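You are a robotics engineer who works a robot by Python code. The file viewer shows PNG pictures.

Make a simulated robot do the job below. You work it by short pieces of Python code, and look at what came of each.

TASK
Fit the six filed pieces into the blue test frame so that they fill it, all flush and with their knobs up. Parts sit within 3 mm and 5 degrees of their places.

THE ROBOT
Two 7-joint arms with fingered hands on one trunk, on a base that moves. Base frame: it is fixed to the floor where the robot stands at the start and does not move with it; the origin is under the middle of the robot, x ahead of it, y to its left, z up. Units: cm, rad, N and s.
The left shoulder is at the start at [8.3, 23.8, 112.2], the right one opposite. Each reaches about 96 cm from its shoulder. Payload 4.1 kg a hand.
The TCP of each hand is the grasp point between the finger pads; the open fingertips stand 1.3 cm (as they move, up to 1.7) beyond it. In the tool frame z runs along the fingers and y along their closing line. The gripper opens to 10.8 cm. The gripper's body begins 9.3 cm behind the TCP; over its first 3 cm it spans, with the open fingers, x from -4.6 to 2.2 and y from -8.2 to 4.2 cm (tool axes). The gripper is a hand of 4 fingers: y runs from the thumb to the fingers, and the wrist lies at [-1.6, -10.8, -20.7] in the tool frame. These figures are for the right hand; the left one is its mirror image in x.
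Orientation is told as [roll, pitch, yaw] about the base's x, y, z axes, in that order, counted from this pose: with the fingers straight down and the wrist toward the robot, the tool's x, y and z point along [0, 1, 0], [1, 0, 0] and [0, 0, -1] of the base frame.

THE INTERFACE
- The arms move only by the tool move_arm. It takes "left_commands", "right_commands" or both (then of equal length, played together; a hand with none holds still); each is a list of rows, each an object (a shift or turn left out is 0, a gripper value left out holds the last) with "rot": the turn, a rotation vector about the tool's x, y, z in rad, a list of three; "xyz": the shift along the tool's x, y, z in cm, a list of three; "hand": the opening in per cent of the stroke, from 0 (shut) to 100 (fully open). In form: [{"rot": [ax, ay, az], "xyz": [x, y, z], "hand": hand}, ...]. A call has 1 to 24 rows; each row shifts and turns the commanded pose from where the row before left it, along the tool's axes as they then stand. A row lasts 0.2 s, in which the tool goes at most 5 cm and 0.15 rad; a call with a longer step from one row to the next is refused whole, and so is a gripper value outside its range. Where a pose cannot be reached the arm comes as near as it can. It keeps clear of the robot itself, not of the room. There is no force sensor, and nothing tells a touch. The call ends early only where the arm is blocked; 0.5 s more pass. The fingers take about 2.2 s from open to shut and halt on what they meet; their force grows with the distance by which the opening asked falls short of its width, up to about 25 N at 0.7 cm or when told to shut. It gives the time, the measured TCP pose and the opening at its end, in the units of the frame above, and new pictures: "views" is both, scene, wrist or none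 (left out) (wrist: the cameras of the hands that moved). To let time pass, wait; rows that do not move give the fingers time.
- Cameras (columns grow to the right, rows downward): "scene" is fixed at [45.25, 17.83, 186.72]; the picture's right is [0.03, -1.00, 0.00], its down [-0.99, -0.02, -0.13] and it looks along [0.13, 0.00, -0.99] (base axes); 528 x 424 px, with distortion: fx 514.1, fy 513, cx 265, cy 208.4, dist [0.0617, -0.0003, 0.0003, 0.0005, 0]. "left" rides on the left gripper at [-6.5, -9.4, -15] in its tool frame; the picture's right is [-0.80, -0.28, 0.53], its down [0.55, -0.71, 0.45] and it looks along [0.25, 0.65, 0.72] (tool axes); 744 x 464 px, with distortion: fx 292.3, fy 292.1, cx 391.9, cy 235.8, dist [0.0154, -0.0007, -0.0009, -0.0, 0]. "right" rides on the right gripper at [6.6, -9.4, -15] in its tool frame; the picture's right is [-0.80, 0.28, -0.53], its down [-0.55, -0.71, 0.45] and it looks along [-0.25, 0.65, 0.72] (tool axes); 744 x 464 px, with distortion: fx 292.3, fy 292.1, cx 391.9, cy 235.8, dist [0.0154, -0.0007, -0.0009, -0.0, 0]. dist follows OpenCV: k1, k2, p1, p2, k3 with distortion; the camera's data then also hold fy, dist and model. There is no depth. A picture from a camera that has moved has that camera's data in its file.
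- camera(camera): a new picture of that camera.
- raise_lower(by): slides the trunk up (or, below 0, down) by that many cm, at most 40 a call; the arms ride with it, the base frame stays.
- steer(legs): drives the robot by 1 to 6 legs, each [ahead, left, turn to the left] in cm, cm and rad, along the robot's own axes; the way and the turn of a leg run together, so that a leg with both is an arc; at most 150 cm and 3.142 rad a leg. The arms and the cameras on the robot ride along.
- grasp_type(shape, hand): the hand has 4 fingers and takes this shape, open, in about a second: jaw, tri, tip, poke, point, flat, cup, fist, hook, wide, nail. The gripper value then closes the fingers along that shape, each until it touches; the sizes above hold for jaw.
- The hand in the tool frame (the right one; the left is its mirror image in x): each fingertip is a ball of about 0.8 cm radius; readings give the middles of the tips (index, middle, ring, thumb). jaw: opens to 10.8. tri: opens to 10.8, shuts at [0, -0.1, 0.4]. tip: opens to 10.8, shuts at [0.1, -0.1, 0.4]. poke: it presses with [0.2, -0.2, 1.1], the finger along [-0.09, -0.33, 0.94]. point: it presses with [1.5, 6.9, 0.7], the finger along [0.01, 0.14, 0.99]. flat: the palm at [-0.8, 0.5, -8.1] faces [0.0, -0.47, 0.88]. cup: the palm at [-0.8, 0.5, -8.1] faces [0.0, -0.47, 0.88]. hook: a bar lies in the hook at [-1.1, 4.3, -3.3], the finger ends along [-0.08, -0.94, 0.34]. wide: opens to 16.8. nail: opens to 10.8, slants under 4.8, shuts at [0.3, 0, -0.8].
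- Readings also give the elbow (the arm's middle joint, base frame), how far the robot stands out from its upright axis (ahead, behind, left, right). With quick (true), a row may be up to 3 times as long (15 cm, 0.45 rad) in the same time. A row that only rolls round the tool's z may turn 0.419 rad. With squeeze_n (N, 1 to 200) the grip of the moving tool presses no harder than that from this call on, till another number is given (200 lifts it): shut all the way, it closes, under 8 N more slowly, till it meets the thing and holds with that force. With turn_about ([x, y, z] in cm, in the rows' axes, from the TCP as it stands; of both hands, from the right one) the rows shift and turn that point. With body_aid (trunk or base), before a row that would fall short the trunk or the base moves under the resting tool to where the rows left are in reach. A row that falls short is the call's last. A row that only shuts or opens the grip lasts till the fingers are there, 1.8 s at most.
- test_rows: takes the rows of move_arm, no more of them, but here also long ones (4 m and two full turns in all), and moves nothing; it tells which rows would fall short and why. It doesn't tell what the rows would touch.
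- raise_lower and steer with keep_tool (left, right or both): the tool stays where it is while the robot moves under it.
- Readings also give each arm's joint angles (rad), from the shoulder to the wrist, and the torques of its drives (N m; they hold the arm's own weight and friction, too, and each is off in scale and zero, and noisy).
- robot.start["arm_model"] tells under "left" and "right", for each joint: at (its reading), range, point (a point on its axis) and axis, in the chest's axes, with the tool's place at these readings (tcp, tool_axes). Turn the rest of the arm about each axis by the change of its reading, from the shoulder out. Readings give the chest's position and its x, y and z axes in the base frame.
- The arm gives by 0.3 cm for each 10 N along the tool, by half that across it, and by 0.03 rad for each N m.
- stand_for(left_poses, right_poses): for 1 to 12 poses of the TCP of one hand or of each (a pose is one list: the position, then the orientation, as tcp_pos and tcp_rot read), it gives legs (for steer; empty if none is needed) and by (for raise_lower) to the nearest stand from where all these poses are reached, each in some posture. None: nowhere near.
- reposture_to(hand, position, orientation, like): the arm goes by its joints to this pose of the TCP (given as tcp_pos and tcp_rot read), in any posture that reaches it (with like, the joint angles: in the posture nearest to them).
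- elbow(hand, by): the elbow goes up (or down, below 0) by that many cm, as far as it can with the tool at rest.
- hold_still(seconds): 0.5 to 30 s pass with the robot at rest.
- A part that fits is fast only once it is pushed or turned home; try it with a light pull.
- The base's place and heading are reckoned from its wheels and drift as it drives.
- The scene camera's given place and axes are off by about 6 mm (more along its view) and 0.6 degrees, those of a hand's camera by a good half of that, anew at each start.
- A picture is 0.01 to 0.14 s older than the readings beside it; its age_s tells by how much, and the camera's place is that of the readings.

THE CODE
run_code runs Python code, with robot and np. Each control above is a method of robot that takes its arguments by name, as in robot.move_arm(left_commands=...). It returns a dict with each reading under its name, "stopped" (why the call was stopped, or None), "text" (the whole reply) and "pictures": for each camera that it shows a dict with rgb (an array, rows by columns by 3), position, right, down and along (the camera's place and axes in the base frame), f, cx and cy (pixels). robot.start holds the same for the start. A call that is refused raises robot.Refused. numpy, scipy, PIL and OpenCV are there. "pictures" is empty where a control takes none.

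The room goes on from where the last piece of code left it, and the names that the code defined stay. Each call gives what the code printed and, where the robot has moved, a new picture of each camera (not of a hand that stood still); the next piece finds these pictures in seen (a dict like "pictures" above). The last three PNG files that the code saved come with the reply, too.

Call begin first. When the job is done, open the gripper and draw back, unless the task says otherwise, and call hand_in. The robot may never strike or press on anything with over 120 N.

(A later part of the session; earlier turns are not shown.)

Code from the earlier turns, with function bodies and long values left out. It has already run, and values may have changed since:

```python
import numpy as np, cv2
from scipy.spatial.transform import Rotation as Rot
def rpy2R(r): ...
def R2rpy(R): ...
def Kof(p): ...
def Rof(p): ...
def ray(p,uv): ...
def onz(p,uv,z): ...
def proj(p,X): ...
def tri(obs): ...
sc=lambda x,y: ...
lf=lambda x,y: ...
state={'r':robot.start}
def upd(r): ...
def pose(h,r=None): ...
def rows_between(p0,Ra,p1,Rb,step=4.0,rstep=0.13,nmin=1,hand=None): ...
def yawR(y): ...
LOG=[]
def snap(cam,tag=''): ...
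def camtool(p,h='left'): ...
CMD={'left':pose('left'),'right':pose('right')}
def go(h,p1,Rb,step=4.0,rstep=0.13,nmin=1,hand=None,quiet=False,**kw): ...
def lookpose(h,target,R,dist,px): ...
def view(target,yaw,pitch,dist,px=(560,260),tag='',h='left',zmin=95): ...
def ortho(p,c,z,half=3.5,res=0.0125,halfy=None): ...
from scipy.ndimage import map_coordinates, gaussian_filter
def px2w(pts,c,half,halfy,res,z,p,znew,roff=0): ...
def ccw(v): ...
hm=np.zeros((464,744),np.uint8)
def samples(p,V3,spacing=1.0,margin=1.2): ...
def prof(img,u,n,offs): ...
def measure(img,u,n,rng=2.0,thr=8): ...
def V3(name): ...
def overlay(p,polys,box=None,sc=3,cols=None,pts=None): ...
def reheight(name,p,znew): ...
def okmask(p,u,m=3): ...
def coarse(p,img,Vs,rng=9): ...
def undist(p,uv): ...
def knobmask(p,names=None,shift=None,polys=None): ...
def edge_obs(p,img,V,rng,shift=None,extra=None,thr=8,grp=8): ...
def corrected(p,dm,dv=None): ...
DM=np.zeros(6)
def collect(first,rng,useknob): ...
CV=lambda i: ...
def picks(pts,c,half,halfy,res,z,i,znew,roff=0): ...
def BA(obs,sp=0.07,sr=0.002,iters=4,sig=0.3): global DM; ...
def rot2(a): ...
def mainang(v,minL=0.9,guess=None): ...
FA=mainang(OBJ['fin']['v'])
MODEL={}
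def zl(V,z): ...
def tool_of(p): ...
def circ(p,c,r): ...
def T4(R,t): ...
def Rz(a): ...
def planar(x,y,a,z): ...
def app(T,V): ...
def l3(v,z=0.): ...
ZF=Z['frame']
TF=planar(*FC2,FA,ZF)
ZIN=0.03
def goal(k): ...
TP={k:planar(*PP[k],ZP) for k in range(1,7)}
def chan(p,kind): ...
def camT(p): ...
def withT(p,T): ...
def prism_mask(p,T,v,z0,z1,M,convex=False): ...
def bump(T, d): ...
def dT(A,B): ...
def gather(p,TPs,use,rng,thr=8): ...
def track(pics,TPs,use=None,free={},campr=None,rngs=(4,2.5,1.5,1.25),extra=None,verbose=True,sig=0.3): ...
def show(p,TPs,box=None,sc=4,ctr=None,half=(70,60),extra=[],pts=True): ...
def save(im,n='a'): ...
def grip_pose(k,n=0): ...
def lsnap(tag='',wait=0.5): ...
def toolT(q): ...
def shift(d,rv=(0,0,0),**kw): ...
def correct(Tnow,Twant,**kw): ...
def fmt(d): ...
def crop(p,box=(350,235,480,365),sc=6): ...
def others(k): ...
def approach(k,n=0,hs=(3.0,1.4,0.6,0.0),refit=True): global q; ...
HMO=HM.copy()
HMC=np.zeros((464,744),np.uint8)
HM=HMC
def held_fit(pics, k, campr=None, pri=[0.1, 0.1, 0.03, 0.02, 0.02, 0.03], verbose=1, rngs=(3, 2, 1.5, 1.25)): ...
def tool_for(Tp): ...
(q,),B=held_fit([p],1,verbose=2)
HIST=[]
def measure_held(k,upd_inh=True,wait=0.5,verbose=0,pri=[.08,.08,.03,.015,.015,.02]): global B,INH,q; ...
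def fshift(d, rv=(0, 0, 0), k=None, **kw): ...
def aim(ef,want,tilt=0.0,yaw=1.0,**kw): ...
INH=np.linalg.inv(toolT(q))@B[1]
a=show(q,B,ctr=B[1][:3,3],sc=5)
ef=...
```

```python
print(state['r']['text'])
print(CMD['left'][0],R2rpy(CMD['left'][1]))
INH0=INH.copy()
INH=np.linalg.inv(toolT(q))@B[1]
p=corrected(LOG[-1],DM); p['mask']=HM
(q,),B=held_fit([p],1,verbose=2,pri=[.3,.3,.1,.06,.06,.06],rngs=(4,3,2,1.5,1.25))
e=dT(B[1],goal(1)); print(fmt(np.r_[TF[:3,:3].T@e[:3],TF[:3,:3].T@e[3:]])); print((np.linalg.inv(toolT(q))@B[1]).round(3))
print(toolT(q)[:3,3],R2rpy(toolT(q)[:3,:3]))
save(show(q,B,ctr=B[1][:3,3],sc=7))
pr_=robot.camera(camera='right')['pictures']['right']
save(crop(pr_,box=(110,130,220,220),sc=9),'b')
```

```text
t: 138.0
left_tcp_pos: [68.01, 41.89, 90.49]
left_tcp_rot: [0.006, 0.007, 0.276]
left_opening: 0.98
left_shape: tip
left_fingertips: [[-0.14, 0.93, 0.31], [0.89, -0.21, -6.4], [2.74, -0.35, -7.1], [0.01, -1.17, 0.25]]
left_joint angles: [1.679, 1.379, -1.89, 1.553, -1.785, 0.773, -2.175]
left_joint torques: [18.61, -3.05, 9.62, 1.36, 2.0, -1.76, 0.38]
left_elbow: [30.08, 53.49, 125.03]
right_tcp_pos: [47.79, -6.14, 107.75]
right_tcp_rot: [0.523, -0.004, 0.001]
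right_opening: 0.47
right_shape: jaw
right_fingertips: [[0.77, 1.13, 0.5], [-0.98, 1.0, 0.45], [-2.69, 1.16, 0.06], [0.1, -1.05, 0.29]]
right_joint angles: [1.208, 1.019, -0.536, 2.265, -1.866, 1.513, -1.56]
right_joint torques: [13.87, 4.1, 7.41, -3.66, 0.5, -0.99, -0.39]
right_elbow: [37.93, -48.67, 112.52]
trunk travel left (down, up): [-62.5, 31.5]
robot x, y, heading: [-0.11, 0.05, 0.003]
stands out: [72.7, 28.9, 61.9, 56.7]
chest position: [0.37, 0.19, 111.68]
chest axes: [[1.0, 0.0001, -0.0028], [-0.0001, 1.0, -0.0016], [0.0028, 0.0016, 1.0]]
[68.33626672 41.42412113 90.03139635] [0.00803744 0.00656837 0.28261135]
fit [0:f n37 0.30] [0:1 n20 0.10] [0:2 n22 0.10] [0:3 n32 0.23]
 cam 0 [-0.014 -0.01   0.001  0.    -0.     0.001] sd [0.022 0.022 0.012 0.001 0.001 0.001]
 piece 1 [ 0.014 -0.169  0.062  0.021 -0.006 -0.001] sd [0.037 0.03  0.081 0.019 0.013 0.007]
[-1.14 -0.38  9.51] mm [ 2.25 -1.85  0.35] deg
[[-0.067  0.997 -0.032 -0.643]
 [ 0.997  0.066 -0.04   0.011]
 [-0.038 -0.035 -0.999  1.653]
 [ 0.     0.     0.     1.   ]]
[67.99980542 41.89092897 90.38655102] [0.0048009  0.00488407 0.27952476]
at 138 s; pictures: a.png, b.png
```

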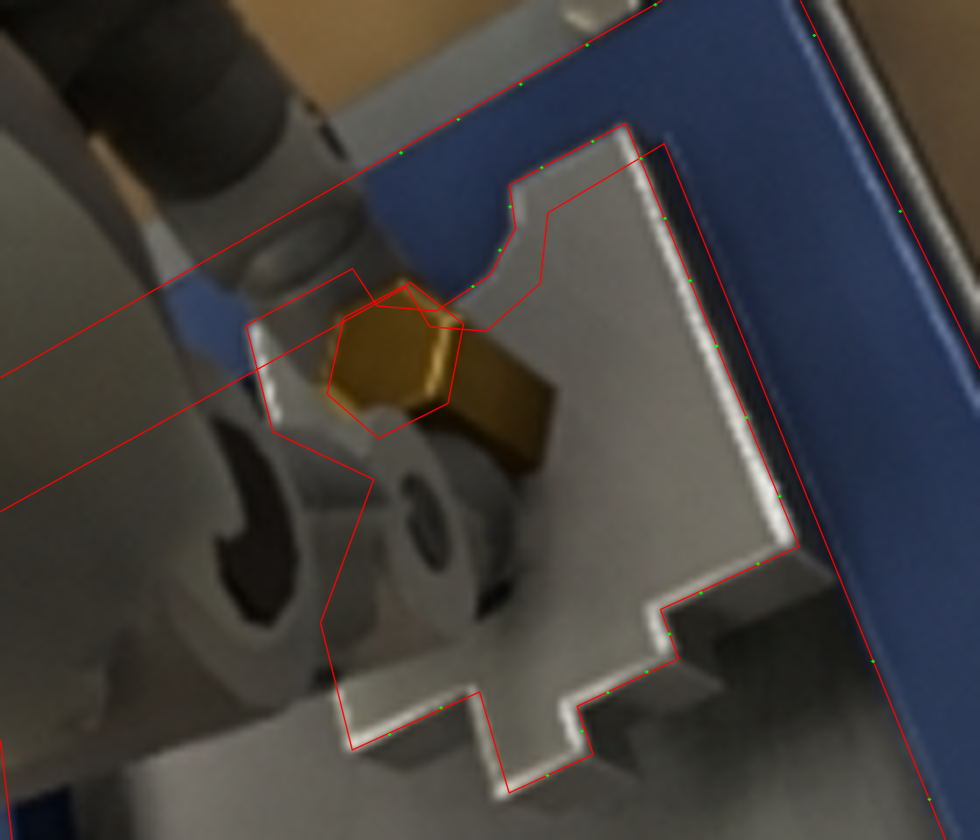

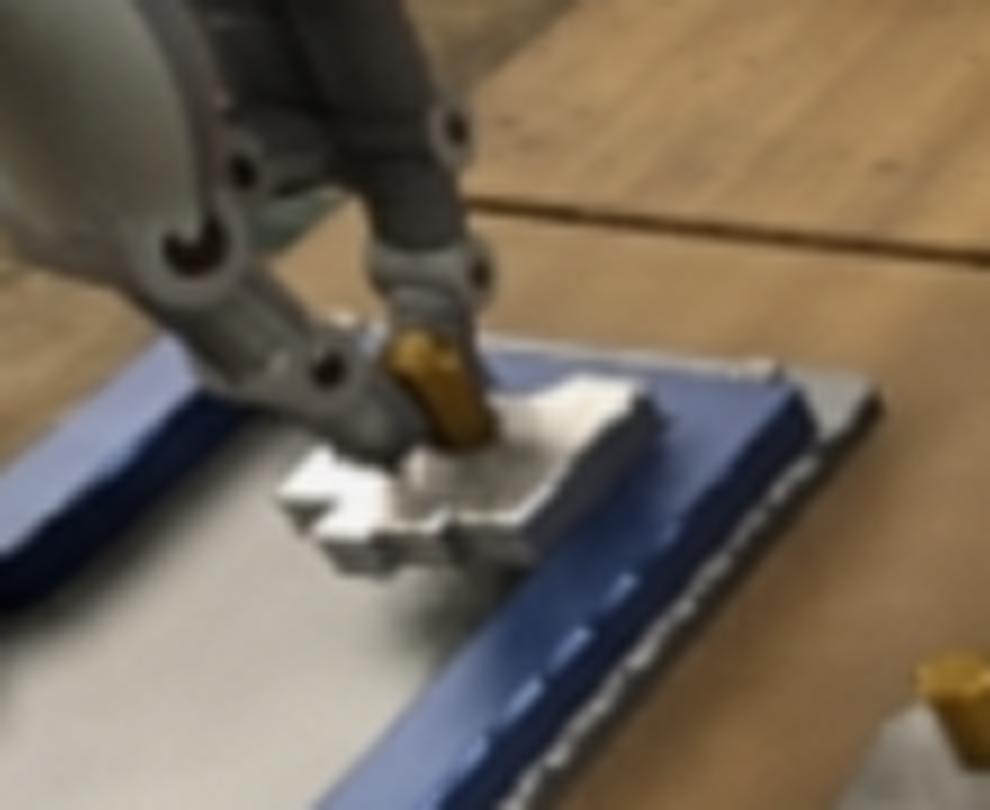

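```python
INH=np.linalg.inv(toolT(q))@B[1]
def measure_held(k,wait=0.5,verbose=0,pri=[.15,.15,.05,.03,.03,.04],rngs=(5,3,2,1.5,1.25)):
    global q,B,INH
    p=lsnap(f'held{k}',wait); (q,),B=held_fit([p],k,verbose=verbose,pri=pri,rngs=rngs)
    ch=dT(B[k],toolT(q)@INH); e=dT(B[k],goal(k)); Rf=TF[:3,:3]
    ef=np.r_[Rf.T@e[:3],Rf.T@e[3:]]
    Tc=T4(CMD['left'][1],CMD['left'][0]); te=dT(toolT(q),Tc)
    HIST.append((k,Tc,toolT(q),B[k],state['r']['left_joint angles']))
    print('piece vs place',fmt(ef),'| slip',fmt(np.r_[Rf.T@ch[:3],Rf.T@ch[3:]]),'| tool-cmd',np.round(Rf.T@te[:3]*10,1),'| tq',state['r']['left_joint torques'])
    return ef
fshift([-0.15,0.65,0.5],step=0.4); ef=measure_held(1,wait=0)
a=show(q,B,ctr=B[1][:3,3],sc=5); print(state['r']['left_opening'],state['r']['left_fingertips'])
if ef[0]<-0.12 and ef[1]>0.1:
    fshift([0,0,-(ef[2]-0.1)],step=0.3); ef=measure_held(1,wait=0)
save(np.hstack([a,show(q,B,ctr=B[1][:3,3],sc=5)])); print(state['r']['left_opening'],state['r']['left_fingertips'])
```

```text
piece vs place [-2.75  3.44  9.65] mm [ 3.4   2.78 -1.85] deg | slip [-0.37  0.19 -0.25] mm [ 1.34  4.45 -1.9 ] deg | tool-cmd [-2.   2.4 -1.1] | tq [21.15, 2.57, 10.18, -2.14, 0.79, -0.89, 0.09]
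0.79 [[-0.18, 0.43, 0.2], [0.89, -0.21, -6.4], [2.74, -0.35, -7.1], [-0.07, -0.72, 0.24]]
piece vs place [-2.51  6.42  2.38] mm [ 2.07 -0.36 -0.52] deg | slip [-0.22  1.72  0.02] mm [-0.02  1.34 -0.78] deg | tool-cmd [-1.9  3.9  0. ] | tq [20.21, -0.93, 10.45, -0.01, 1.54, -1.44, 0.26]
0.0 [[-0.29, 0.62, 0.26], [0.83, -0.36, -5.6], [2.67, -0.69, -6.4], [-0.24, -0.46, 0.36]]
at 140 s; pictures: scene, left, a.png
```

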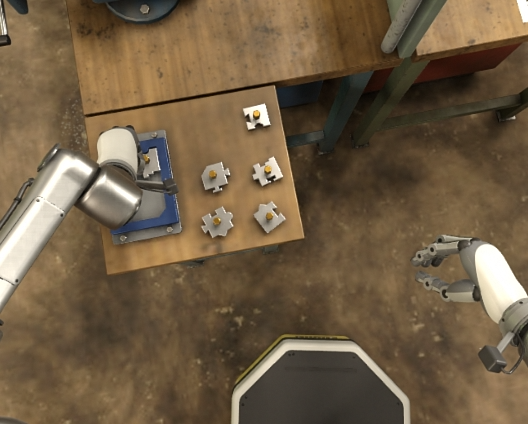

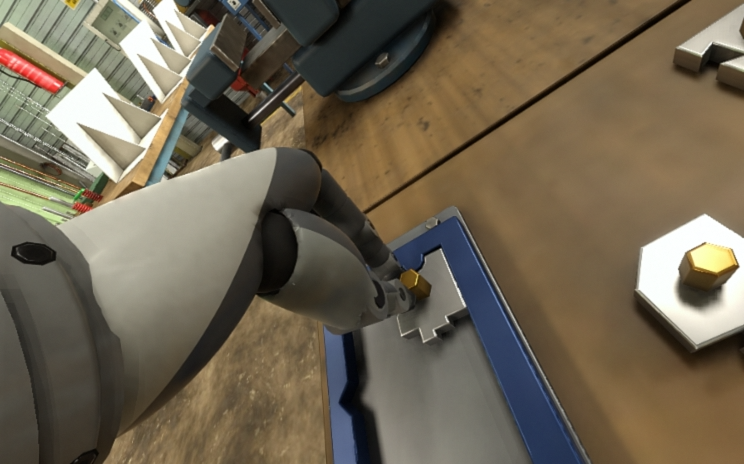

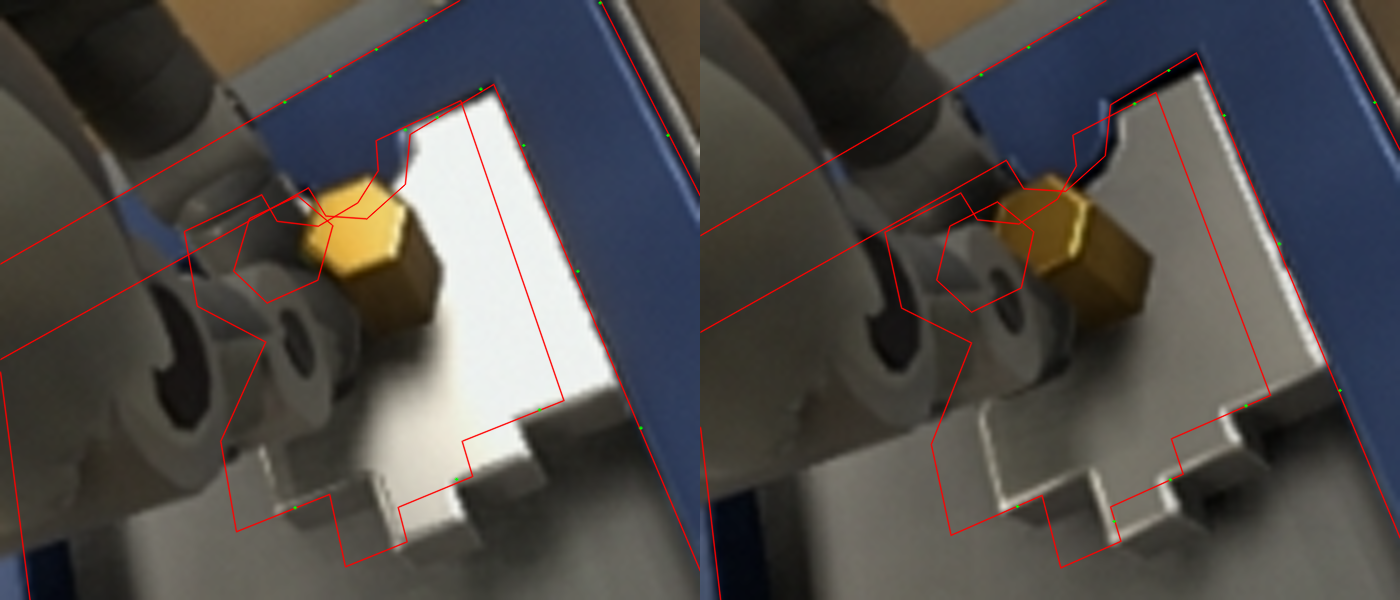

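```python
r=upd(robot.move_arm(left_commands=[{'hand':19}]))
fshift([0,0.2,3.0],step=1)
HM=HMO
TP[1]=goal(1)@planar(-0.15,0,0,0)
p=lsnap('free1'); (q,),B=track([p],TP,free={1:[.3,.3,.03,.01,.01,.05]},rngs=(5,3,2,1.5,1.25),verbose=2)
def vsgoal(k,T):
    e=dT(T,goal(k)); return np.r_[TF[:3,:3].T@e[:3],TF[:3,:3].T@e[3:]]
print(fmt(vsgoal(1,B[1])))
save(show(q,B,ctr=B[1][:3,3],sc=7))
```

```text
fit [0:f n47 0.30] [0:1 n25 0.11] [0:2 n22 0.21] [0:3 n36 0.31]
 cam 0 [-0.116 -0.051 -0.029 -0.001 -0.001  0.001] sd [0.026 0.025 0.014 0.001 0.001 0.001]
 piece 1 [-0.084 -0.009  0.016  0.009 -0.009  0.006] sd [0.015 0.013 0.028 0.008 0.007 0.004]
[-2.34  0.08  0.16] mm [ 0.39 -0.58  0.35] deg
at 143 s; pictures: scene, left, a.png
```

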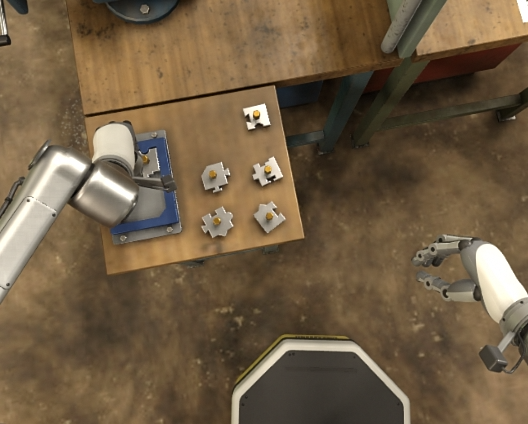

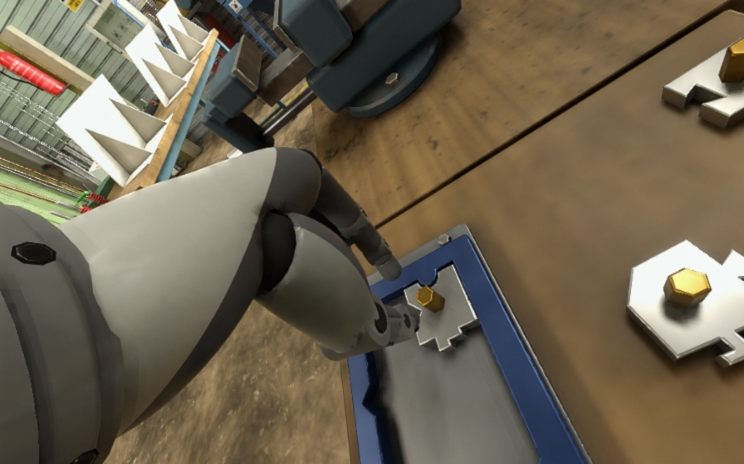

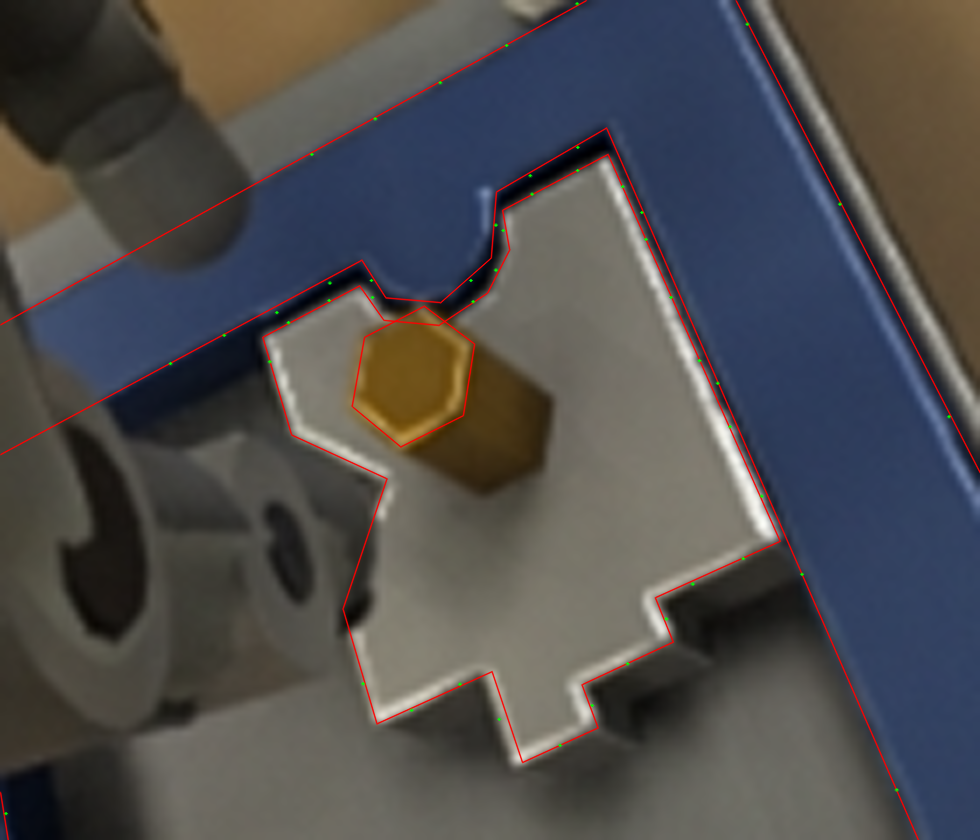

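```python
TP[1]=B[1]
def flat(T,z):
    return planar(T[0,3],T[1,3],np.arctan2(T[1,0],T[0,0]),z)
ZI=ZF+ZIN
TP[1]=flat(TP[1],ZI)
j0=np.array(HIST[3][4])
for k,Tc,Tt,Tp,j in HIST:
    print(((np.array(j)-j0)*1000).round(0), 'cmd',((Tc[:3,3]-HIST[3][1][:3,3])@TF[:3,:3]*10).round(1),'true',((Tt[:3,3]-HIST[3][2][:3,3])@TF[:3,:3]*10).round(1),np.degrees(dT(Tt,Tc)[3:]).round(2))
for p_ in LOG[-28:]: print(p_['tag'],p_['read']['t'],p_['read']['left_opening'],p_['read']['left_fingertips'][0],p_['read']['left_fingertips'][3],p_['read']['left_joint torques'],p_['read']['chest position'])
```

```text
[ 23.   4.   4.  -5.  25.  23. -23.] cmd [ 1.  -1.3 16. ] true [ 1.5 -1.9 14.2] [-0.59  0.04  0.16]
[ 12.   7.   0.  -3.  16.  11. -20.] cmd [-0.2  1.3  9.3] true [0.6 1.5 7.9] [-0.57  0.02  0.27]
[ 4.  4.  0.  0.  5.  4. -9.] cmd [-0.4  0.4  3.9] true [-0.   1.2  2.9] [-0.56  0.03  0.21]
[0. 0. 0. 0. 0. 0. 0.] cmd [0. 0. 0.] true [0. 0. 0.] [-0.53  0.06  0.19]
[0. 0. 0. 0. 0. 0. 0.] cmd [0. 0. 0.] true [ 0.1 -0.   0. ] [-0.54  0.06  0.17]
[0. 0. 0. 0. 0. 0. 0.] cmd [0. 0. 0.] true [ 0.   0.  -0.1] [-0.55  0.04  0.18]
[-1.  0. -1. -1.  0. -1. -2.] cmd [-0.   0.5  0. ] true [ 0.5  0.8 -1.2] [-0.59  0.03  0.13]
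[-1.  0. -1. -1.  0. -1. -2.] cmd [-0.  1.  0.] true [ 0.6  0.8 -1.4] [-0.65  0.04  0.1 ]
[-3.  0.  0. -5.  2. -3. -6.] cmd [-0.   1.5  0. ] true [ 1.1  1.7 -1.7] [-0.71  0.03  0.12]
[-3.  0.  0. -5.  2. -3. -6.] cmd [-0.  1.  0.] true [ 0.9  1.7 -1.5] [-0.63 -0.    0.16]
[-3.  0.  0. -5.  2. -3. -6.] cmd [-0.   0.5  0. ] true [ 1.   1.7 -1.6] [-0.67 -0.    0.13]
[-3.  0.  0. -5.  2. -3. -6.] cmd [0. 0. 0.] true [ 1.1  1.7 -1.6] [-0.67  0.02  0.12]
[-3. -1.  0. -3.  0. -1. -2.] cmd [ 0.5 -0.   0. ] true [ 0.9  0.5 -1.2] [-0.56  0.03  0.18]
[-3. -1.  0. -3.  0. -1. -2.] cmd [ 1. -0.  0.] true [ 1.   0.6 -1.5] [-0.66  0.08  0.15]
[ -5.  -3.   0. -10.   4.  -3.  -9.] cmd [ 1.5 -0.   0. ] true [ 2.6  1.2 -1.7] [-0.66  0.07  0.1 ]
[-3. -1.  0. -7.  4. -1. -7.] cmd [ 1. -0.  0.] true [ 2.1  2.  -1. ] [-0.65 -0.02  0.15]
[-3.  0.  2. -3.  0. -1. -4.] cmd [ 0.5 -0.   0. ] true [ 1.1  1.5 -0.9] [-0.72  0.02  0.14]
[-3.  0.  2. -3.  0. -1. -4.] cmd [0. 0. 0.] true [ 1.1  1.5 -0.7] [-0.69  0.    0.15]
[  5.  -8.  -3.   4. -35.  28.  62.] cmd [-0.5 -0.4 -0.6] true [ 0.4  2.4 -1.5] [-0.17 -0.06 -0.09]
[  2. -17.  -3.   0. -50.  35.  97.] cmd [-0.2 -1.9 -6.5] true [ 0.9  3.4 -4.3] [-0.14 -0.16 -0.17]
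[  2.  -1.  -3.   7. -45.  33.  85.] cmd [-1.7  4.6 -1.5] true [-0.3  7.1 -4. ] [-0.36  0.04 -0.37]
[-12.  -8.  -3.   6. -61.  23. 101.] cmd [ -1.7   4.6 -10.1] true [ -0.2   8.6 -11.5] [-0.34 -0.01 -0.23]
pre1 98.4 1.83 [-0.09, 1.67, 0.39] [0.14, -1.79, 0.24] [27.92, 7.31, 6.45, -3.98, 0.15, 0.34, 0.01] [0.52, 0.02, 111.82]
grip1 101.4 1.12 [-0.05, 1.23, 0.46] [0.03, -1.31, 0.25] [29.05, 7.51, 7.16, -4.11, 0.03, 0.35, 0.04] [0.55, 0.03, 111.82]
grip1 103.7 1.11 [-0.05, 1.23, 0.46] [0.03, -1.31, 0.25] [29.12, 7.3, 7.08, -4.13, 0.08, 0.37, 0.03] [0.55, 0.03, 111.82]
grip1 106.7 1.2 [-0.05, 1.23, 0.46] [0.03, -1.31, 0.25] [28.97, 7.29, 7.16, -4.25, 0.06, 0.38, 0.05] [0.55, 0.03, 111.82]
hover1 113.7 1.04 [-0.05, 1.23, 0.46] [0.03, -1.31, 0.25] [21.71, 4.19, 10.1, -3.15, 0.56, -0.66, 0.05] [0.48, 0.16, 111.82]
held1 114.2 1.13 [-0.05, 1.23, 0.46] [0.03, -1.31, 0.25] [21.55, 3.83, 10.09, -3.06, 0.55, -0.69, 0.02] [0.48, 0.16, 111.82]
held1 115.7 1.0 [-0.05, 1.23, 0.46] [0.03, -1.31, 0.25] [21.8, 3.79, 10.21, -3.21, 0.57, -0.72, 0.05] [0.48, 0.16, 111.82]
held1 117.1 1.08 [-0.05, 1.23, 0.46] [0.03, -1.31, 0.25] [21.7, 4.31, 10.35, -2.91, 0.55, -0.71, 0.04] [0.48, 0.16, 111.82]
held1 118.3 1.1 [-0.05, 1.23, 0.46] [0.03, -1.31, 0.25] [21.57, 4.34, 10.23, -3.07, 0.56, -0.69, 0.07] [0.49, 0.16, 111.82]
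held1 119.3 1.09 [-0.05, 1.23, 0.46] [0.03, -1.31, 0.25] [21.76, 4.38, 10.17, -2.98, 0.54, -0.66, 0.02] [0.48, 0.16, 111.82]
held1 120.5 1.13 [-0.05, 1.23, 0.46] [0.03, -1.31, 0.25] [21.66, 4.37, 10.04, -3.04, 0.56, -0.71, 0.02] [0.48, 0.16, 111.82]
held1 121.7 1.11 [-0.05, 1.23, 0.46] [0.03, -1.31, 0.25] [21.51, 4.25, 10.16, -3.09, 0.58, -0.67, 0.03] [0.49, 0.16, 111.82]
held1 122.9 1.13 [-0.05, 1.23, 0.46] [0.03, -1.31, 0.25] [21.7, 3.96, 10.1, -3.11, 0.58, -0.71, 0.04] [0.48, 0.16, 111.82]
held1 124.1 1.02 [-0.05, 1.23, 0.46] [0.03, -1.31, 0.25] [21.89, 4.4, 10.07, -3.0, 0.54, -0.68, 0.04] [0.48, 0.16, 111.82]
held1 125.3 1.07 [-0.05, 1.23, 0.46] [0.03, -1.31, 0.25] [21.53, 4.23, 9.88, -3.25, 0.61, -0.68, 0.05] [0.48, 0.16, 111.82]
held1 126.5 1.14 [-0.05, 1.23, 0.46] [0.03, -1.31, 0.25] [21.56, 4.4, 10.22, -3.17, 0.55, -0.72, 0.05] [0.48, 0.16, 111.82]
held1 127.7 1.15 [-0.05, 1.23, 0.46] [0.03, -1.31, 0.25] [21.9, 4.28, 10.11, -2.98, 0.58, -0.71, 0.01] [0.48, 0.16, 111.82]
held1 128.9 1.15 [-0.05, 1.23, 0.46] [0.03, -1.31, 0.25] [21.5, 4.25, 10.14, -3.02, 0.55, -0.69, 0.0] [0.48, 0.16, 111.82]
held1 130.2 1.12 [-0.05, 1.23, 0.46] [0.03, -1.31, 0.25] [21.51, 4.43, 10.17, -3.12, 0.59, -0.71, 0.03] [0.49, 0.16, 111.82]
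held1 131.4 1.14 [-0.05, 1.23, 0.46] [0.03, -1.31, 0.25] [21.67, 4.38, 10.35, -3.13, 0.56, -0.72, 0.02] [0.49, 0.16, 111.82]
held1 132.6 1.11 [-0.19, 0.98, 0.27] [-0.09, -1.14, 0.17] [20.96, 2.66, 9.82, -1.97, 0.79, -0.85, 0.13] [0.46, 0.18, 111.83]
held1 133.8 1.01 [-0.1, 1.02, 0.47] [-0.09, -1.14, 0.17] [20.18, 2.17, 9.64, -1.28, 1.15, -0.76, 0.1] [0.46, 0.18, 111.83]
held1 135.0 1.01 [-0.1, 1.02, 0.47] [-0.09, -1.14, 0.17] [20.05, 2.32, 9.59, -1.2, 1.16, -0.74, 0.12] [0.46, 0.18, 111.83]
held1 136.2 1.01 [-0.05, 0.91, 0.42] [-0.09, -1.14, 0.17] [20.35, 1.95, 9.42, -1.53, 1.09, -0.75, 0.11] [0.45, 0.18, 111.83]
held1 138.0 0.98 [-0.14, 0.93, 0.31] [0.01, -1.17, 0.25] [18.61, -3.05, 9.62, 1.36, 2.0, -1.76, 0.38] [0.37, 0.19, 111.68]
held1 139.1 0.79 [-0.18, 0.43, 0.2] [-0.07, -0.72, 0.24] [21.15, 2.57, 10.18, -2.14, 0.79, -0.89, 0.09] [0.53, 0.08, 111.82]
held1 140.2 0.0 [-0.29, 0.62, 0.26] [-0.24, -0.46, 0.36] [20.21, -0.93, 10.45, -0.01, 1.54, -1.44, 0.26] [0.42, 0.15, 111.81]
free1 143.4 2.32 [0.02, 1.8, 0.45] [0.07, -1.91, 0.33] [19.91, 2.88, 9.29, -3.18, 0.48, -0.51, -0.01] [0.42, 0.02, 111.81]
at 143 s; pictures: none, as the robot has not moved
```

```python
AM=robot.start['arm_model']['left']
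def fk(qj,r):
    R=np.eye(3);t=np.zeros(3);ax=[];pt=[]
    for a,p_,q0,qq in zip(AM['axis'],AM['point'],AM['at'],qj):
        a=np.array(a);p_=np.array(p_); ax.append(R@a); pt.append(R@p_+t)
        Ri=Rot.from_rotvec(a/np.linalg.norm(a)*(qq-q0)).as_matrix(); t=t+R@(p_-Ri@p_); R=R@Ri
    C=np.array(r['chest axes']).T; c=np.array(r['chest position'])
    tcp=C@(R@np.array(AM['tcp'])+t)+c
    return tcp,np.array(ax)@C.T,np.array(pt)@C.T+c
def jac(r,off=(0,0,-2.0)):
    tcp,ax,pt=fk(r['left_joint angles'],r); return np.cross(ax,tcp+np.array(off)-pt)/100,tcp
TSD=np.array([.15,.2,.12,.1,.03,.025,.02])
def force(r,tq0,tq=None):
    J,_=jac(r); d=np.array(r['left_joint torques'] if tq is None else tq)-tq0
    return TF[:3,:3].T@(-np.linalg.lstsq(J/TSD[:,None],d/TSD,rcond=None)[0])
base=np.mean([p_['read']['left_joint torques'] for p_ in LOG[-20:-9]],0)
for p_ in LOG[-12:]: print(p_['read']['t'],force(p_['read'],base).round(1), (jac(p_['read'])[1]-p_['read']['left_tcp_pos']).round(2))
def tool_meas(wait=0.5):
    global q
    p=lsnap('t',wait); (q,),_=track([p],TP,verbose=0)
    te=dT(toolT(q),T4(CMD['left'][1],CMD['left'][0])); return np.r_[TF[:3,:3].T@te[:3],TF[:3,:3].T@te[3:]]
go('left',goal(1)[:3,3]+[0.3,0,7],yawR(FA))
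for i,d in enumerate([(0,0,-.3),(0,0,-.3),(0,0,-.3),(.05,0,-.3),(0,.05,-.3),(-.05,0,-.3),(0,-.05,-.3),(0,0,-.2),(0,0,-.2),(0,0,-.2),(0,0,.3),(0,0,-.3),(0,0,.3),(0,0,-.3)]):
    fshift(d); print(d,fmt(tool_meas()),state['r']['left_joint angles'])
```

```text
127.7 [ 0.1  0.  -0.3] [-0.34 -0.15  0.34]
128.9 [-0.  -0.   0.2] [-0.38 -0.01  0.27]
130.2 [-0.   0.1  0. ] [-0.37 -0.02  0.27]
131.4 [-0.1 -0.  -0.3] [-0.32  0.04  0.38]
132.6 [-0.2  1.8  2.4] [-0.47 -0.09  0.34]
133.8 [1.3 2.7 3. ] [-0.39 -0.06  0.32]
135.0 [1.4 2.7 3.1] [-0.39 -0.06  0.32]
136.2 [1.1 2.3 3.1] [-0.38  0.02  0.27]
138.0 [-0.5  8.8  9.6] [-0.24 -0.21  0.17]
139.1 [-0.2  1.7  1.8] [-0.19 -0.2   0.28]
140.2 [0.  6.  5.2] [-0.25 -0.18  0.36]
143.4 [-0.7 -0.1  3. ] [-0.27 -0.11  0.35]
left at [68.35 41.3  94.75] err [-0.23 -0.04 -0.03] [-0.07  0.04 -0.09] t 144.0
(0, 0, -0.3) [-1.49  0.79 -0.47] mm [-0.16  0.14  0.03] deg [1.73, 1.415, -1.873, 1.543, -1.676, 0.784, -2.34]
(0, 0, -0.3) [-2.19  1.74 -0.87] mm [-0.17  0.11  0.03] deg [1.724, 1.415, -1.874, 1.545, -1.681, 0.778, -2.335]
(0, 0, -0.3) [-2.04  1.49 -0.11] mm [-0.16  0.13  0.02] deg [1.719, 1.414, -1.874, 1.545, -1.684, 0.775, -2.332]
(0.05, 0, -0.3) [-2.17  1.83 -0.39] mm [-0.15  0.08  0.03] deg [1.714, 1.412, -1.876, 1.543, -1.688, 0.77, -2.328]
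(0, 0.05, -0.3) [-2.    1.1   0.27] mm [-0.18  0.14  0.02] deg [1.71, 1.408, -1.876, 1.543, -1.693, 0.766, -2.325]
(-0.05, 0, -0.3) [-2.29  1.04 -0.1 ] mm [-0.21  0.15  0.01] deg [1.707, 1.408, -1.876, 1.546, -1.7, 0.763, -2.316]
(0, -0.05, -0.3) [-1.23  1.09 -0.41] mm [-0.23  0.17  0.01] deg [1.7, 1.403, -1.878, 1.543, -1.703, 0.757, -2.313]
(0, 0, -0.2) [-2.07  1.01 -0.64] mm [-0.2   0.15  0.02] deg [1.698, 1.403, -1.878, 1.546, -1.709, 0.754, -2.307]
(0, 0, -0.2) [-1.95  0.7   0.02] mm [-0.2   0.17  0.02] deg [1.695, 1.401, -1.878, 1.546, -1.71, 0.752, -2.304]
(0, 0, -0.2) [-1.58  1.39 -0.41] mm [-0.23  0.18 -0.01] deg [1.691, 1.4, -1.878, 1.545, -1.714, 0.747, -2.302]
(0, 0, 0.3) [-2.65  0.59 -0.4 ] mm [-0.26  0.21 -0.  ] deg [1.696, 1.403, -1.876, 1.55, -1.712, 0.756, -2.302]
(0, 0, -0.3) [-2.31  0.7  -0.07] mm [-0.25  0.22 -0.02] deg [1.691, 1.401, -1.876, 1.546, -1.716, 0.75, -2.3]
(0, 0, 0.3) [-2.61  0.73 -0.69] mm [-0.25  0.2  -0.01] deg [1.695, 1.403, -1.874, 1.548, -1.712, 0.756, -2.302]
(0, 0, -0.3) [-2.22  1.27 -0.29] mm [-0.27  0.22 -0.02] deg [1.689, 1.401, -1.874, 1.546, -1.716, 0.75, -2.3]
at 158 s; pictures: scene, left
```

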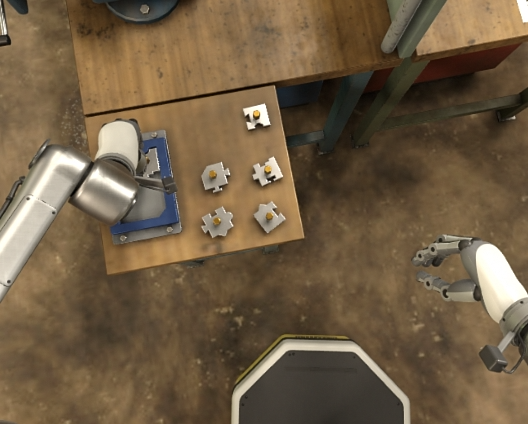

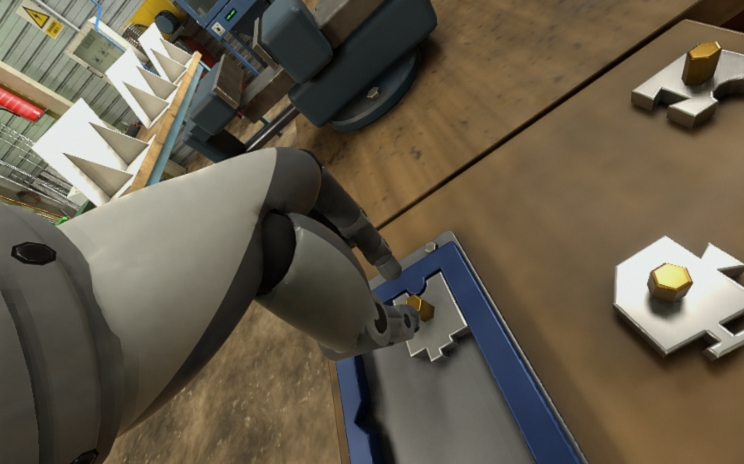

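```python
KT=np.array([0.04,-0.03,1.70])
OFF=np.array([0.22,-0.05,0.0])
def approach(k,n=0,hs=(3.0,1.2,0.5,0.0),tol=0.045,first=True):
    global q,HM
    HM=HMO
    for j,h in enumerate(list(hs)+[0]*6):
        pg,Rg=grip_pose(k,n); Tg=T4(Rg,pg)
        if j==0 and first: go('left',pg+[0,0,h]+OFF,Rg,step=2,quiet=True)
        elif j>=len(hs):
            d=dT(Tg,toolT(q)); shift([0,0,0.35],quiet=True); shift(d[:3]*0.8+[0,0,-0.35],quiet=True)
        else: correct(toolT(q),bump(Tg,np.r_[0,0,h,0,0,0]),step=0.6,quiet=True)
        p=lsnap(f'pre{k}')
        if j==0:
            (q,),B=track([p],TP,free={k:[.05,.05,.001,.0001,.0001,.01]},verbose=1); print('piece moved',fmt(dT(B[k],TP[k]))); TP[k]=B[k]
        else: (q,),_=track([p],TP,verbose=0)
        e=dT(toolT(q),Tg); et=Rg.T@e[:3]; print(h,'tool axes',(et*10).round(2),np.degrees(e[3:]).round(2))
        if h==0 and abs(et[0])<tol and abs(et[1])<0.09 and abs(et[2])<0.08: break
    return Tg
r=upd(robot.move_arm(left_commands=[{'hand':18}]))
Tg=approach(1)
q0=q; print(state['r']['left_fingertips'])
def grip(k,sq=6):
    global HM,INH,q,B
    upd(robot.move_arm(left_commands=[{'hand':0}],squeeze_n=sq)); HM=HMC
    p=lsnap('grip',0.5); r=state['r']; print('t',r['t'],r['left_opening'],r['left_fingertips'][0],r['left_fingertips'][3])
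    (q,),B=track([p],TP,free={k:[.1,.1,.001,.0001,.0001,.03]},verbose=1)
    print('moved by grip',fmt(dT(B[k],TP[k]))); TP[k]=B[k]; INH=np.linalg.inv(toolT(q))@TP[k]; print('in hand',INH[:3,3].round(3))
grip(1)
save(np.hstack([show(q0,TP,ctr=TP[1][:3,3],sc=5),show(q,TP,ctr=TP[1][:3,3],sc=5)]))
```

```text
fit [0:f n45 0.31] [0:1 n22 0.24] [0:2 n29 0.30] [0:3 n54 0.25]
piece moved [ 0.03 -0.06  0.  ] mm [ 0.   -0.    0.11] deg
3.0 tool axes [  0.04  -0.85 -29.74] [-0.22  0.14 -0.35]
1.2 tool axes [ -0.24   1.29 -12.78] [-0.4   0.2   0.03]
0.5 tool axes [ 0.8  -0.54 -3.47] [ 0.04 -0.21  0.02]
0.0 tool axes [-0.74 -0.66 -0.79] [ 0.12 -0.22  0.02]
0 tool axes [-0.59 -0.32 -0.62] [ 0.13 -0.25  0.01]
0 tool axes [-0.35  0.22 -0.24] [ 0.19 -0.28  0.02]
[[0.04, 1.7, 0.47], [0.97, -0.36, -4.99], [2.67, -0.79, -6.0], [0.14, -1.72, 0.31]]
t 169.0 0.64 [-0.07, 1.12, 0.4] [0.08, -1.53, 0.38]
fit [0:f n41 0.25] [0:1 n21 0.30] [0:2 n32 0.26] [0:3 n43 0.44]
moved by grip [-0.01  0.54  0.  ] mm [ 0.   -0.    0.62] deg
in hand [ 0.118 -0.025  1.764]
at 169 s; pictures: scene, left, a.png
```

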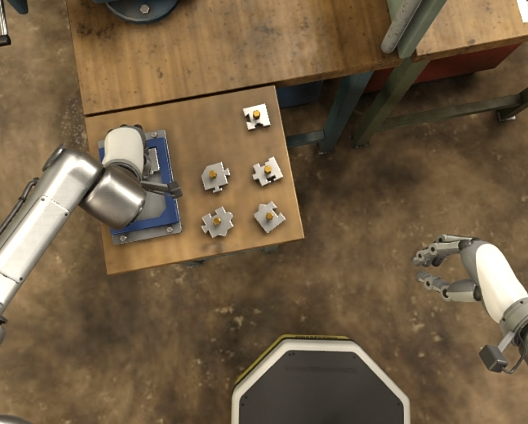

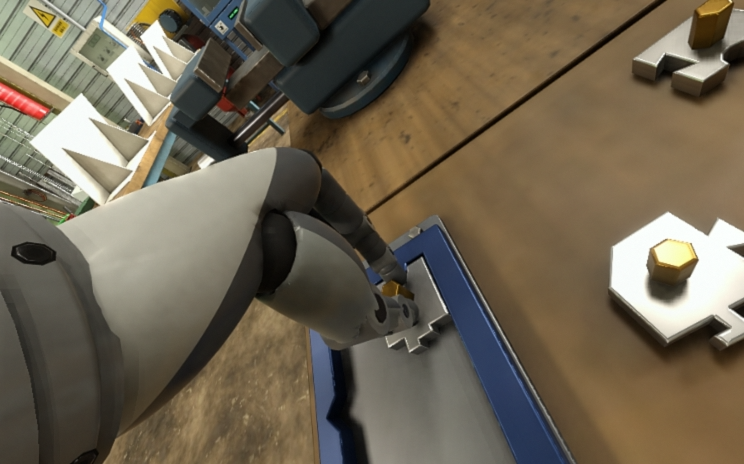

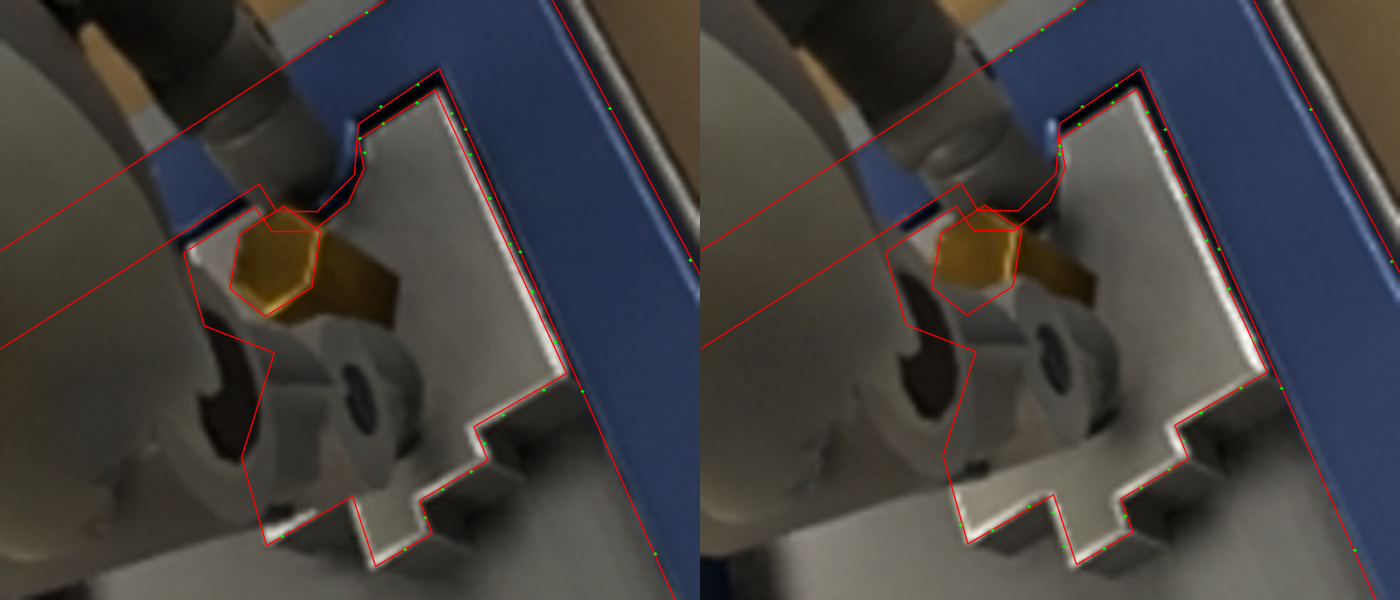

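```python
def trunk(by):
    r=upd(robot.raise_lower(by=by))
    for h in CMD: CMD[h]=(CMD[h][0]+[0,0,by],CMD[h][1])
    if r['stopped']: print('STOPPED',r['stopped'])
    return r
def measure_held(k,wait=0.0,verbose=0,pri=[.15,.15,.05,.03,.03,.04],rngs=(5,3,2,1.5,1.25)):
    global q,B
    p=lsnap(f'held{k}',wait); (q,),B=held_fit([p],k,verbose=verbose,pri=pri,rngs=rngs)
    ch=dT(B[k],toolT(q)@INH); ef=vsgoal(k,B[k]); Rf=TF[:3,:3]
    Tc=T4(CMD['left'][1],CMD['left'][0]); te=dT(toolT(q),Tc); r=state['r']
    HIST.append((k,Tc,toolT(q),B[k],r['left_joint angles']))
    print(r['t'],'piece',fmt(ef),'| slip',fmt(np.r_[Rf.T@ch[:3],Rf.T@ch[3:]]),'| t-c',np.round(Rf.T@te[:3]*10,1),'| F',force(r,TQ0).round(1))
    return ef
TQ0=np.array(state['r']['left_joint torques'])
ef=measure_held(1); g0=q
r=trunk(0.4); print(r['t'],r['left_opening'],r['left_fingertips'],r['left_joint angles'])
ef=measure_held(1); g1=q
for i in range(6):
    ef=measure_held(1,wait=3)
print(state['r']['left_opening'],state['r']['left_fingertips'])
save(np.hstack([crop(g,box=(370,245,465,360),sc=5) for g in (g0,g1,q)]))
```

```text
169.0 piece [-2.29  0.57  0.29] mm [ 0.81 -0.77  1.15] deg | slip [0.02 0.01 0.25] mm [ 0.79 -0.7   0.05] deg | t-c [-3.1  0.2  0.8] | F [0. 0. 0.]
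169.8 0.58 [[-0.21, 0.91, 0.36], [1.01, -0.42, -5.69], [2.67, -0.7, -6.6], [-0.01, -1.36, 0.31]] [1.677, 1.377, -1.915, 1.564, -1.787, 0.71, -2.21]
169.8 piece [-1.87  0.5   4.05] mm [-0.6   0.71  1.99] deg | slip [0.71 0.63 0.07] mm [-0.62  0.63  0.92] deg | t-c [-3.3 -0.5  0.7] | F [-0.  -1.  -2.1]
172.8 piece [-1.47  0.55  3.54] mm [-0.31 -0.06  1.99] deg | slip [ 0.72  0.55 -0.  ] mm [-0.25 -0.16  0.96] deg | t-c [-2.9 -0.4  0.3] | F [-1.4 -1.7 -0.5]
175.8 piece [-1.61  1.91  3.43] mm [-0.77  0.72  1.25] deg | slip [0.54 1.86 0.1 ] mm [-0.68  0.63  0.23] deg | t-c [-2.9 -0.3  0.1] | F [-1.3 -1.5 -0.5]
178.8 piece [-1.67  1.78  3.48] mm [-0.74  0.66  1.36] deg | slip [0.55 1.7  0.09] mm [-0.67  0.56  0.31] deg | t-c [-3.  -0.3  0.2] | F [-1.4 -1.7 -0.6]
181.8 piece [-1.8   0.97  3.59] mm [-0.61  0.79  1.31] deg | slip [0.38 0.9  0.03] mm [-0.56  0.69  0.28] deg | t-c [-2.9 -0.3  0.3] | F [-1.6 -1.4 -0.2]
184.8 piece [-1.85  1.06  3.6 ] mm [-0.45  0.58  1.37] deg | slip [0.39 0.94 0.03] mm [-0.44  0.51  0.32] deg | t-c [-3.  -0.2  0.3] | F [-1.5 -1.5 -0.3]
187.8 piece [-1.89  2.    3.53] mm [-0.9   1.01  0.92] deg | slip [0.35 1.88 0.1 ] mm [-0.85  0.91 -0.13] deg | t-c [-3.  -0.2  0.2] | F [-1.5 -1.4 -0.6]
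0.7 [[-0.21, 0.77, 0.4], [0.92, -0.19, -6.31], [2.69, -0.49, -7.03], [-0.01, -1.36, 0.31]]
at 188 s; pictures: scene, right, left, a.png
```

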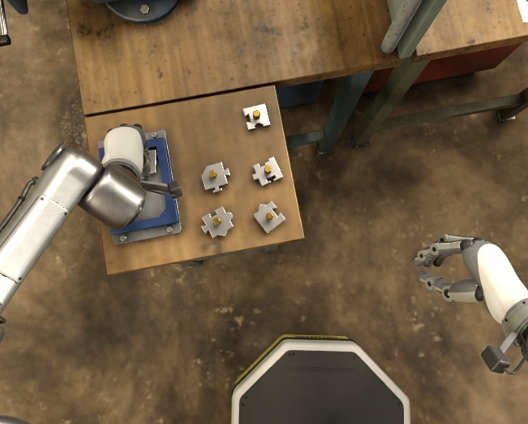

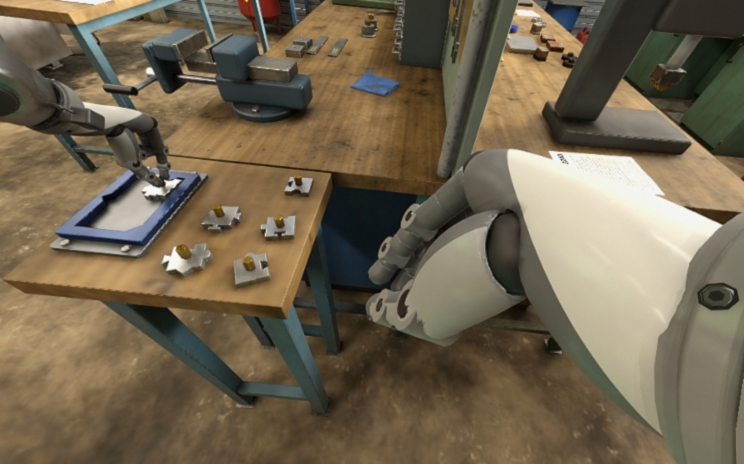

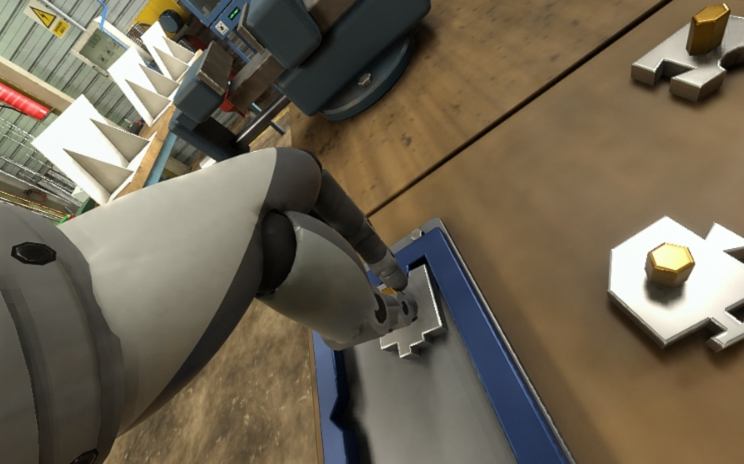

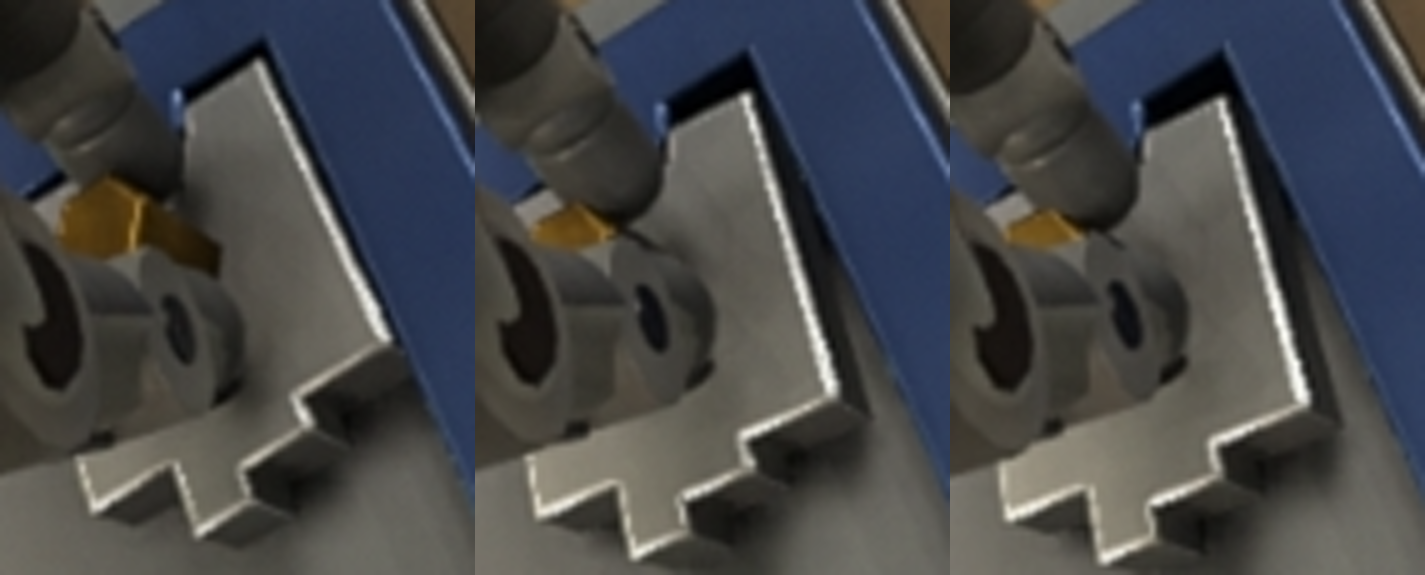

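```python
upd(robot.move_arm(left_commands=[{'hand':22}])); upd(robot.hold_still(seconds=1.0)); HM=HMO
fshift([0,0.3,5.5],step=1.0)
trunk(-0.4)
upd(robot.grasp_type(shape='tri',hand='left'))
upd(robot.move_arm(left_commands=[{'hand':16}])); upd(robot.hold_still(seconds=1.0))
HMO=hm.copy(); cv2.fillPoly(HMO,[np.array([(330,340),(420,300),(426,330),(400,350),(330,362)])],1); HM=HMO
def search_planar(p,k,T,span=0.8,aspan=16,step=0.1,astep=2.0):
    img=gaussian_filter(chan(p,'piece'),0.6); gy,gx=np.gradient(img); best_=(-1,None)
    H,W=img.shape
    for da in np.radians(np.arange(-aspan,aspan+.1,astep)):
        Ta=bump(T,np.r_[0,0,0,0,0,da]); e,t,X,u,n=samples(p,app(Ta,l3(MODEL[k])),spacing=2)
        c=Ta[:3,3]; u0=proj(p,c)[0]; Jx=proj(p,c+[.1,0,0])[0]-u0; Jy=proj(p,c+[0,.1,0])[0]-u0
        g_=np.arange(-span,span+1e-6,step); sh=np.array([(a,b) for a in g_ for b in g_])
        qq=u[None]+(sh[:,:1]*Jx*10+sh[:,1:]*Jy*10)[:,None]
        ok=okmask(p,qq.reshape(-1,2)).reshape(qq.shape[:2])
        g=-(map_coordinates(gx,[qq[...,1],qq[...,0]],order=1)*n[:,0]+map_coordinates(gy,[qq[...,1],qq[...,0]],order=1)*n[:,1])
        s=(np.tanh(g/12)*ok).sum(1)/(ok.sum(1)+8); j=np.argmax(s)
        if s[j]>best_[0]: best_=(s[j],bump(Ta,np.r_[sh[j],0,0,0,0]))
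    return best_
def relocate(k,**kw):
    global q,B
    p=lsnap(f'loc{k}'); (q,),_=track([p],TP,use=others(k),verbose=0)
    s,T=search_planar(q,k,TP[k],**kw); TT=dict(TP); TT[k]=T
    (q,),B=track([q],TT,free={k:[.2,.2,.001,.0001,.0001,.05]},rngs=(2.5,1.5,1.25),verbose=1); TP[k]=B[k]
    print('score',round(s,2),'vs place',fmt(vsgoal(k,TP[k])))
relocate(1); print(state['r']['left_fingertips'])
save(show(q,TP,ctr=TP[1][:3,3],sc=6))
```

```text
fit [0:f n43 0.27] [0:1 n23 0.31] [0:2 n30 0.21] [0:3 n49 0.28]
score 0.87 vs place [-3.11  4.93  0.  ] mm [ 0.   -0.   -8.45] deg
[[-0.98, 1.58, 0.41], [0.88, 1.67, 0.51], [2.68, -0.74, -5.9], [-0.1, -1.77, 0.38]]
at 198 s; pictures: scene, right, left, a.png
```

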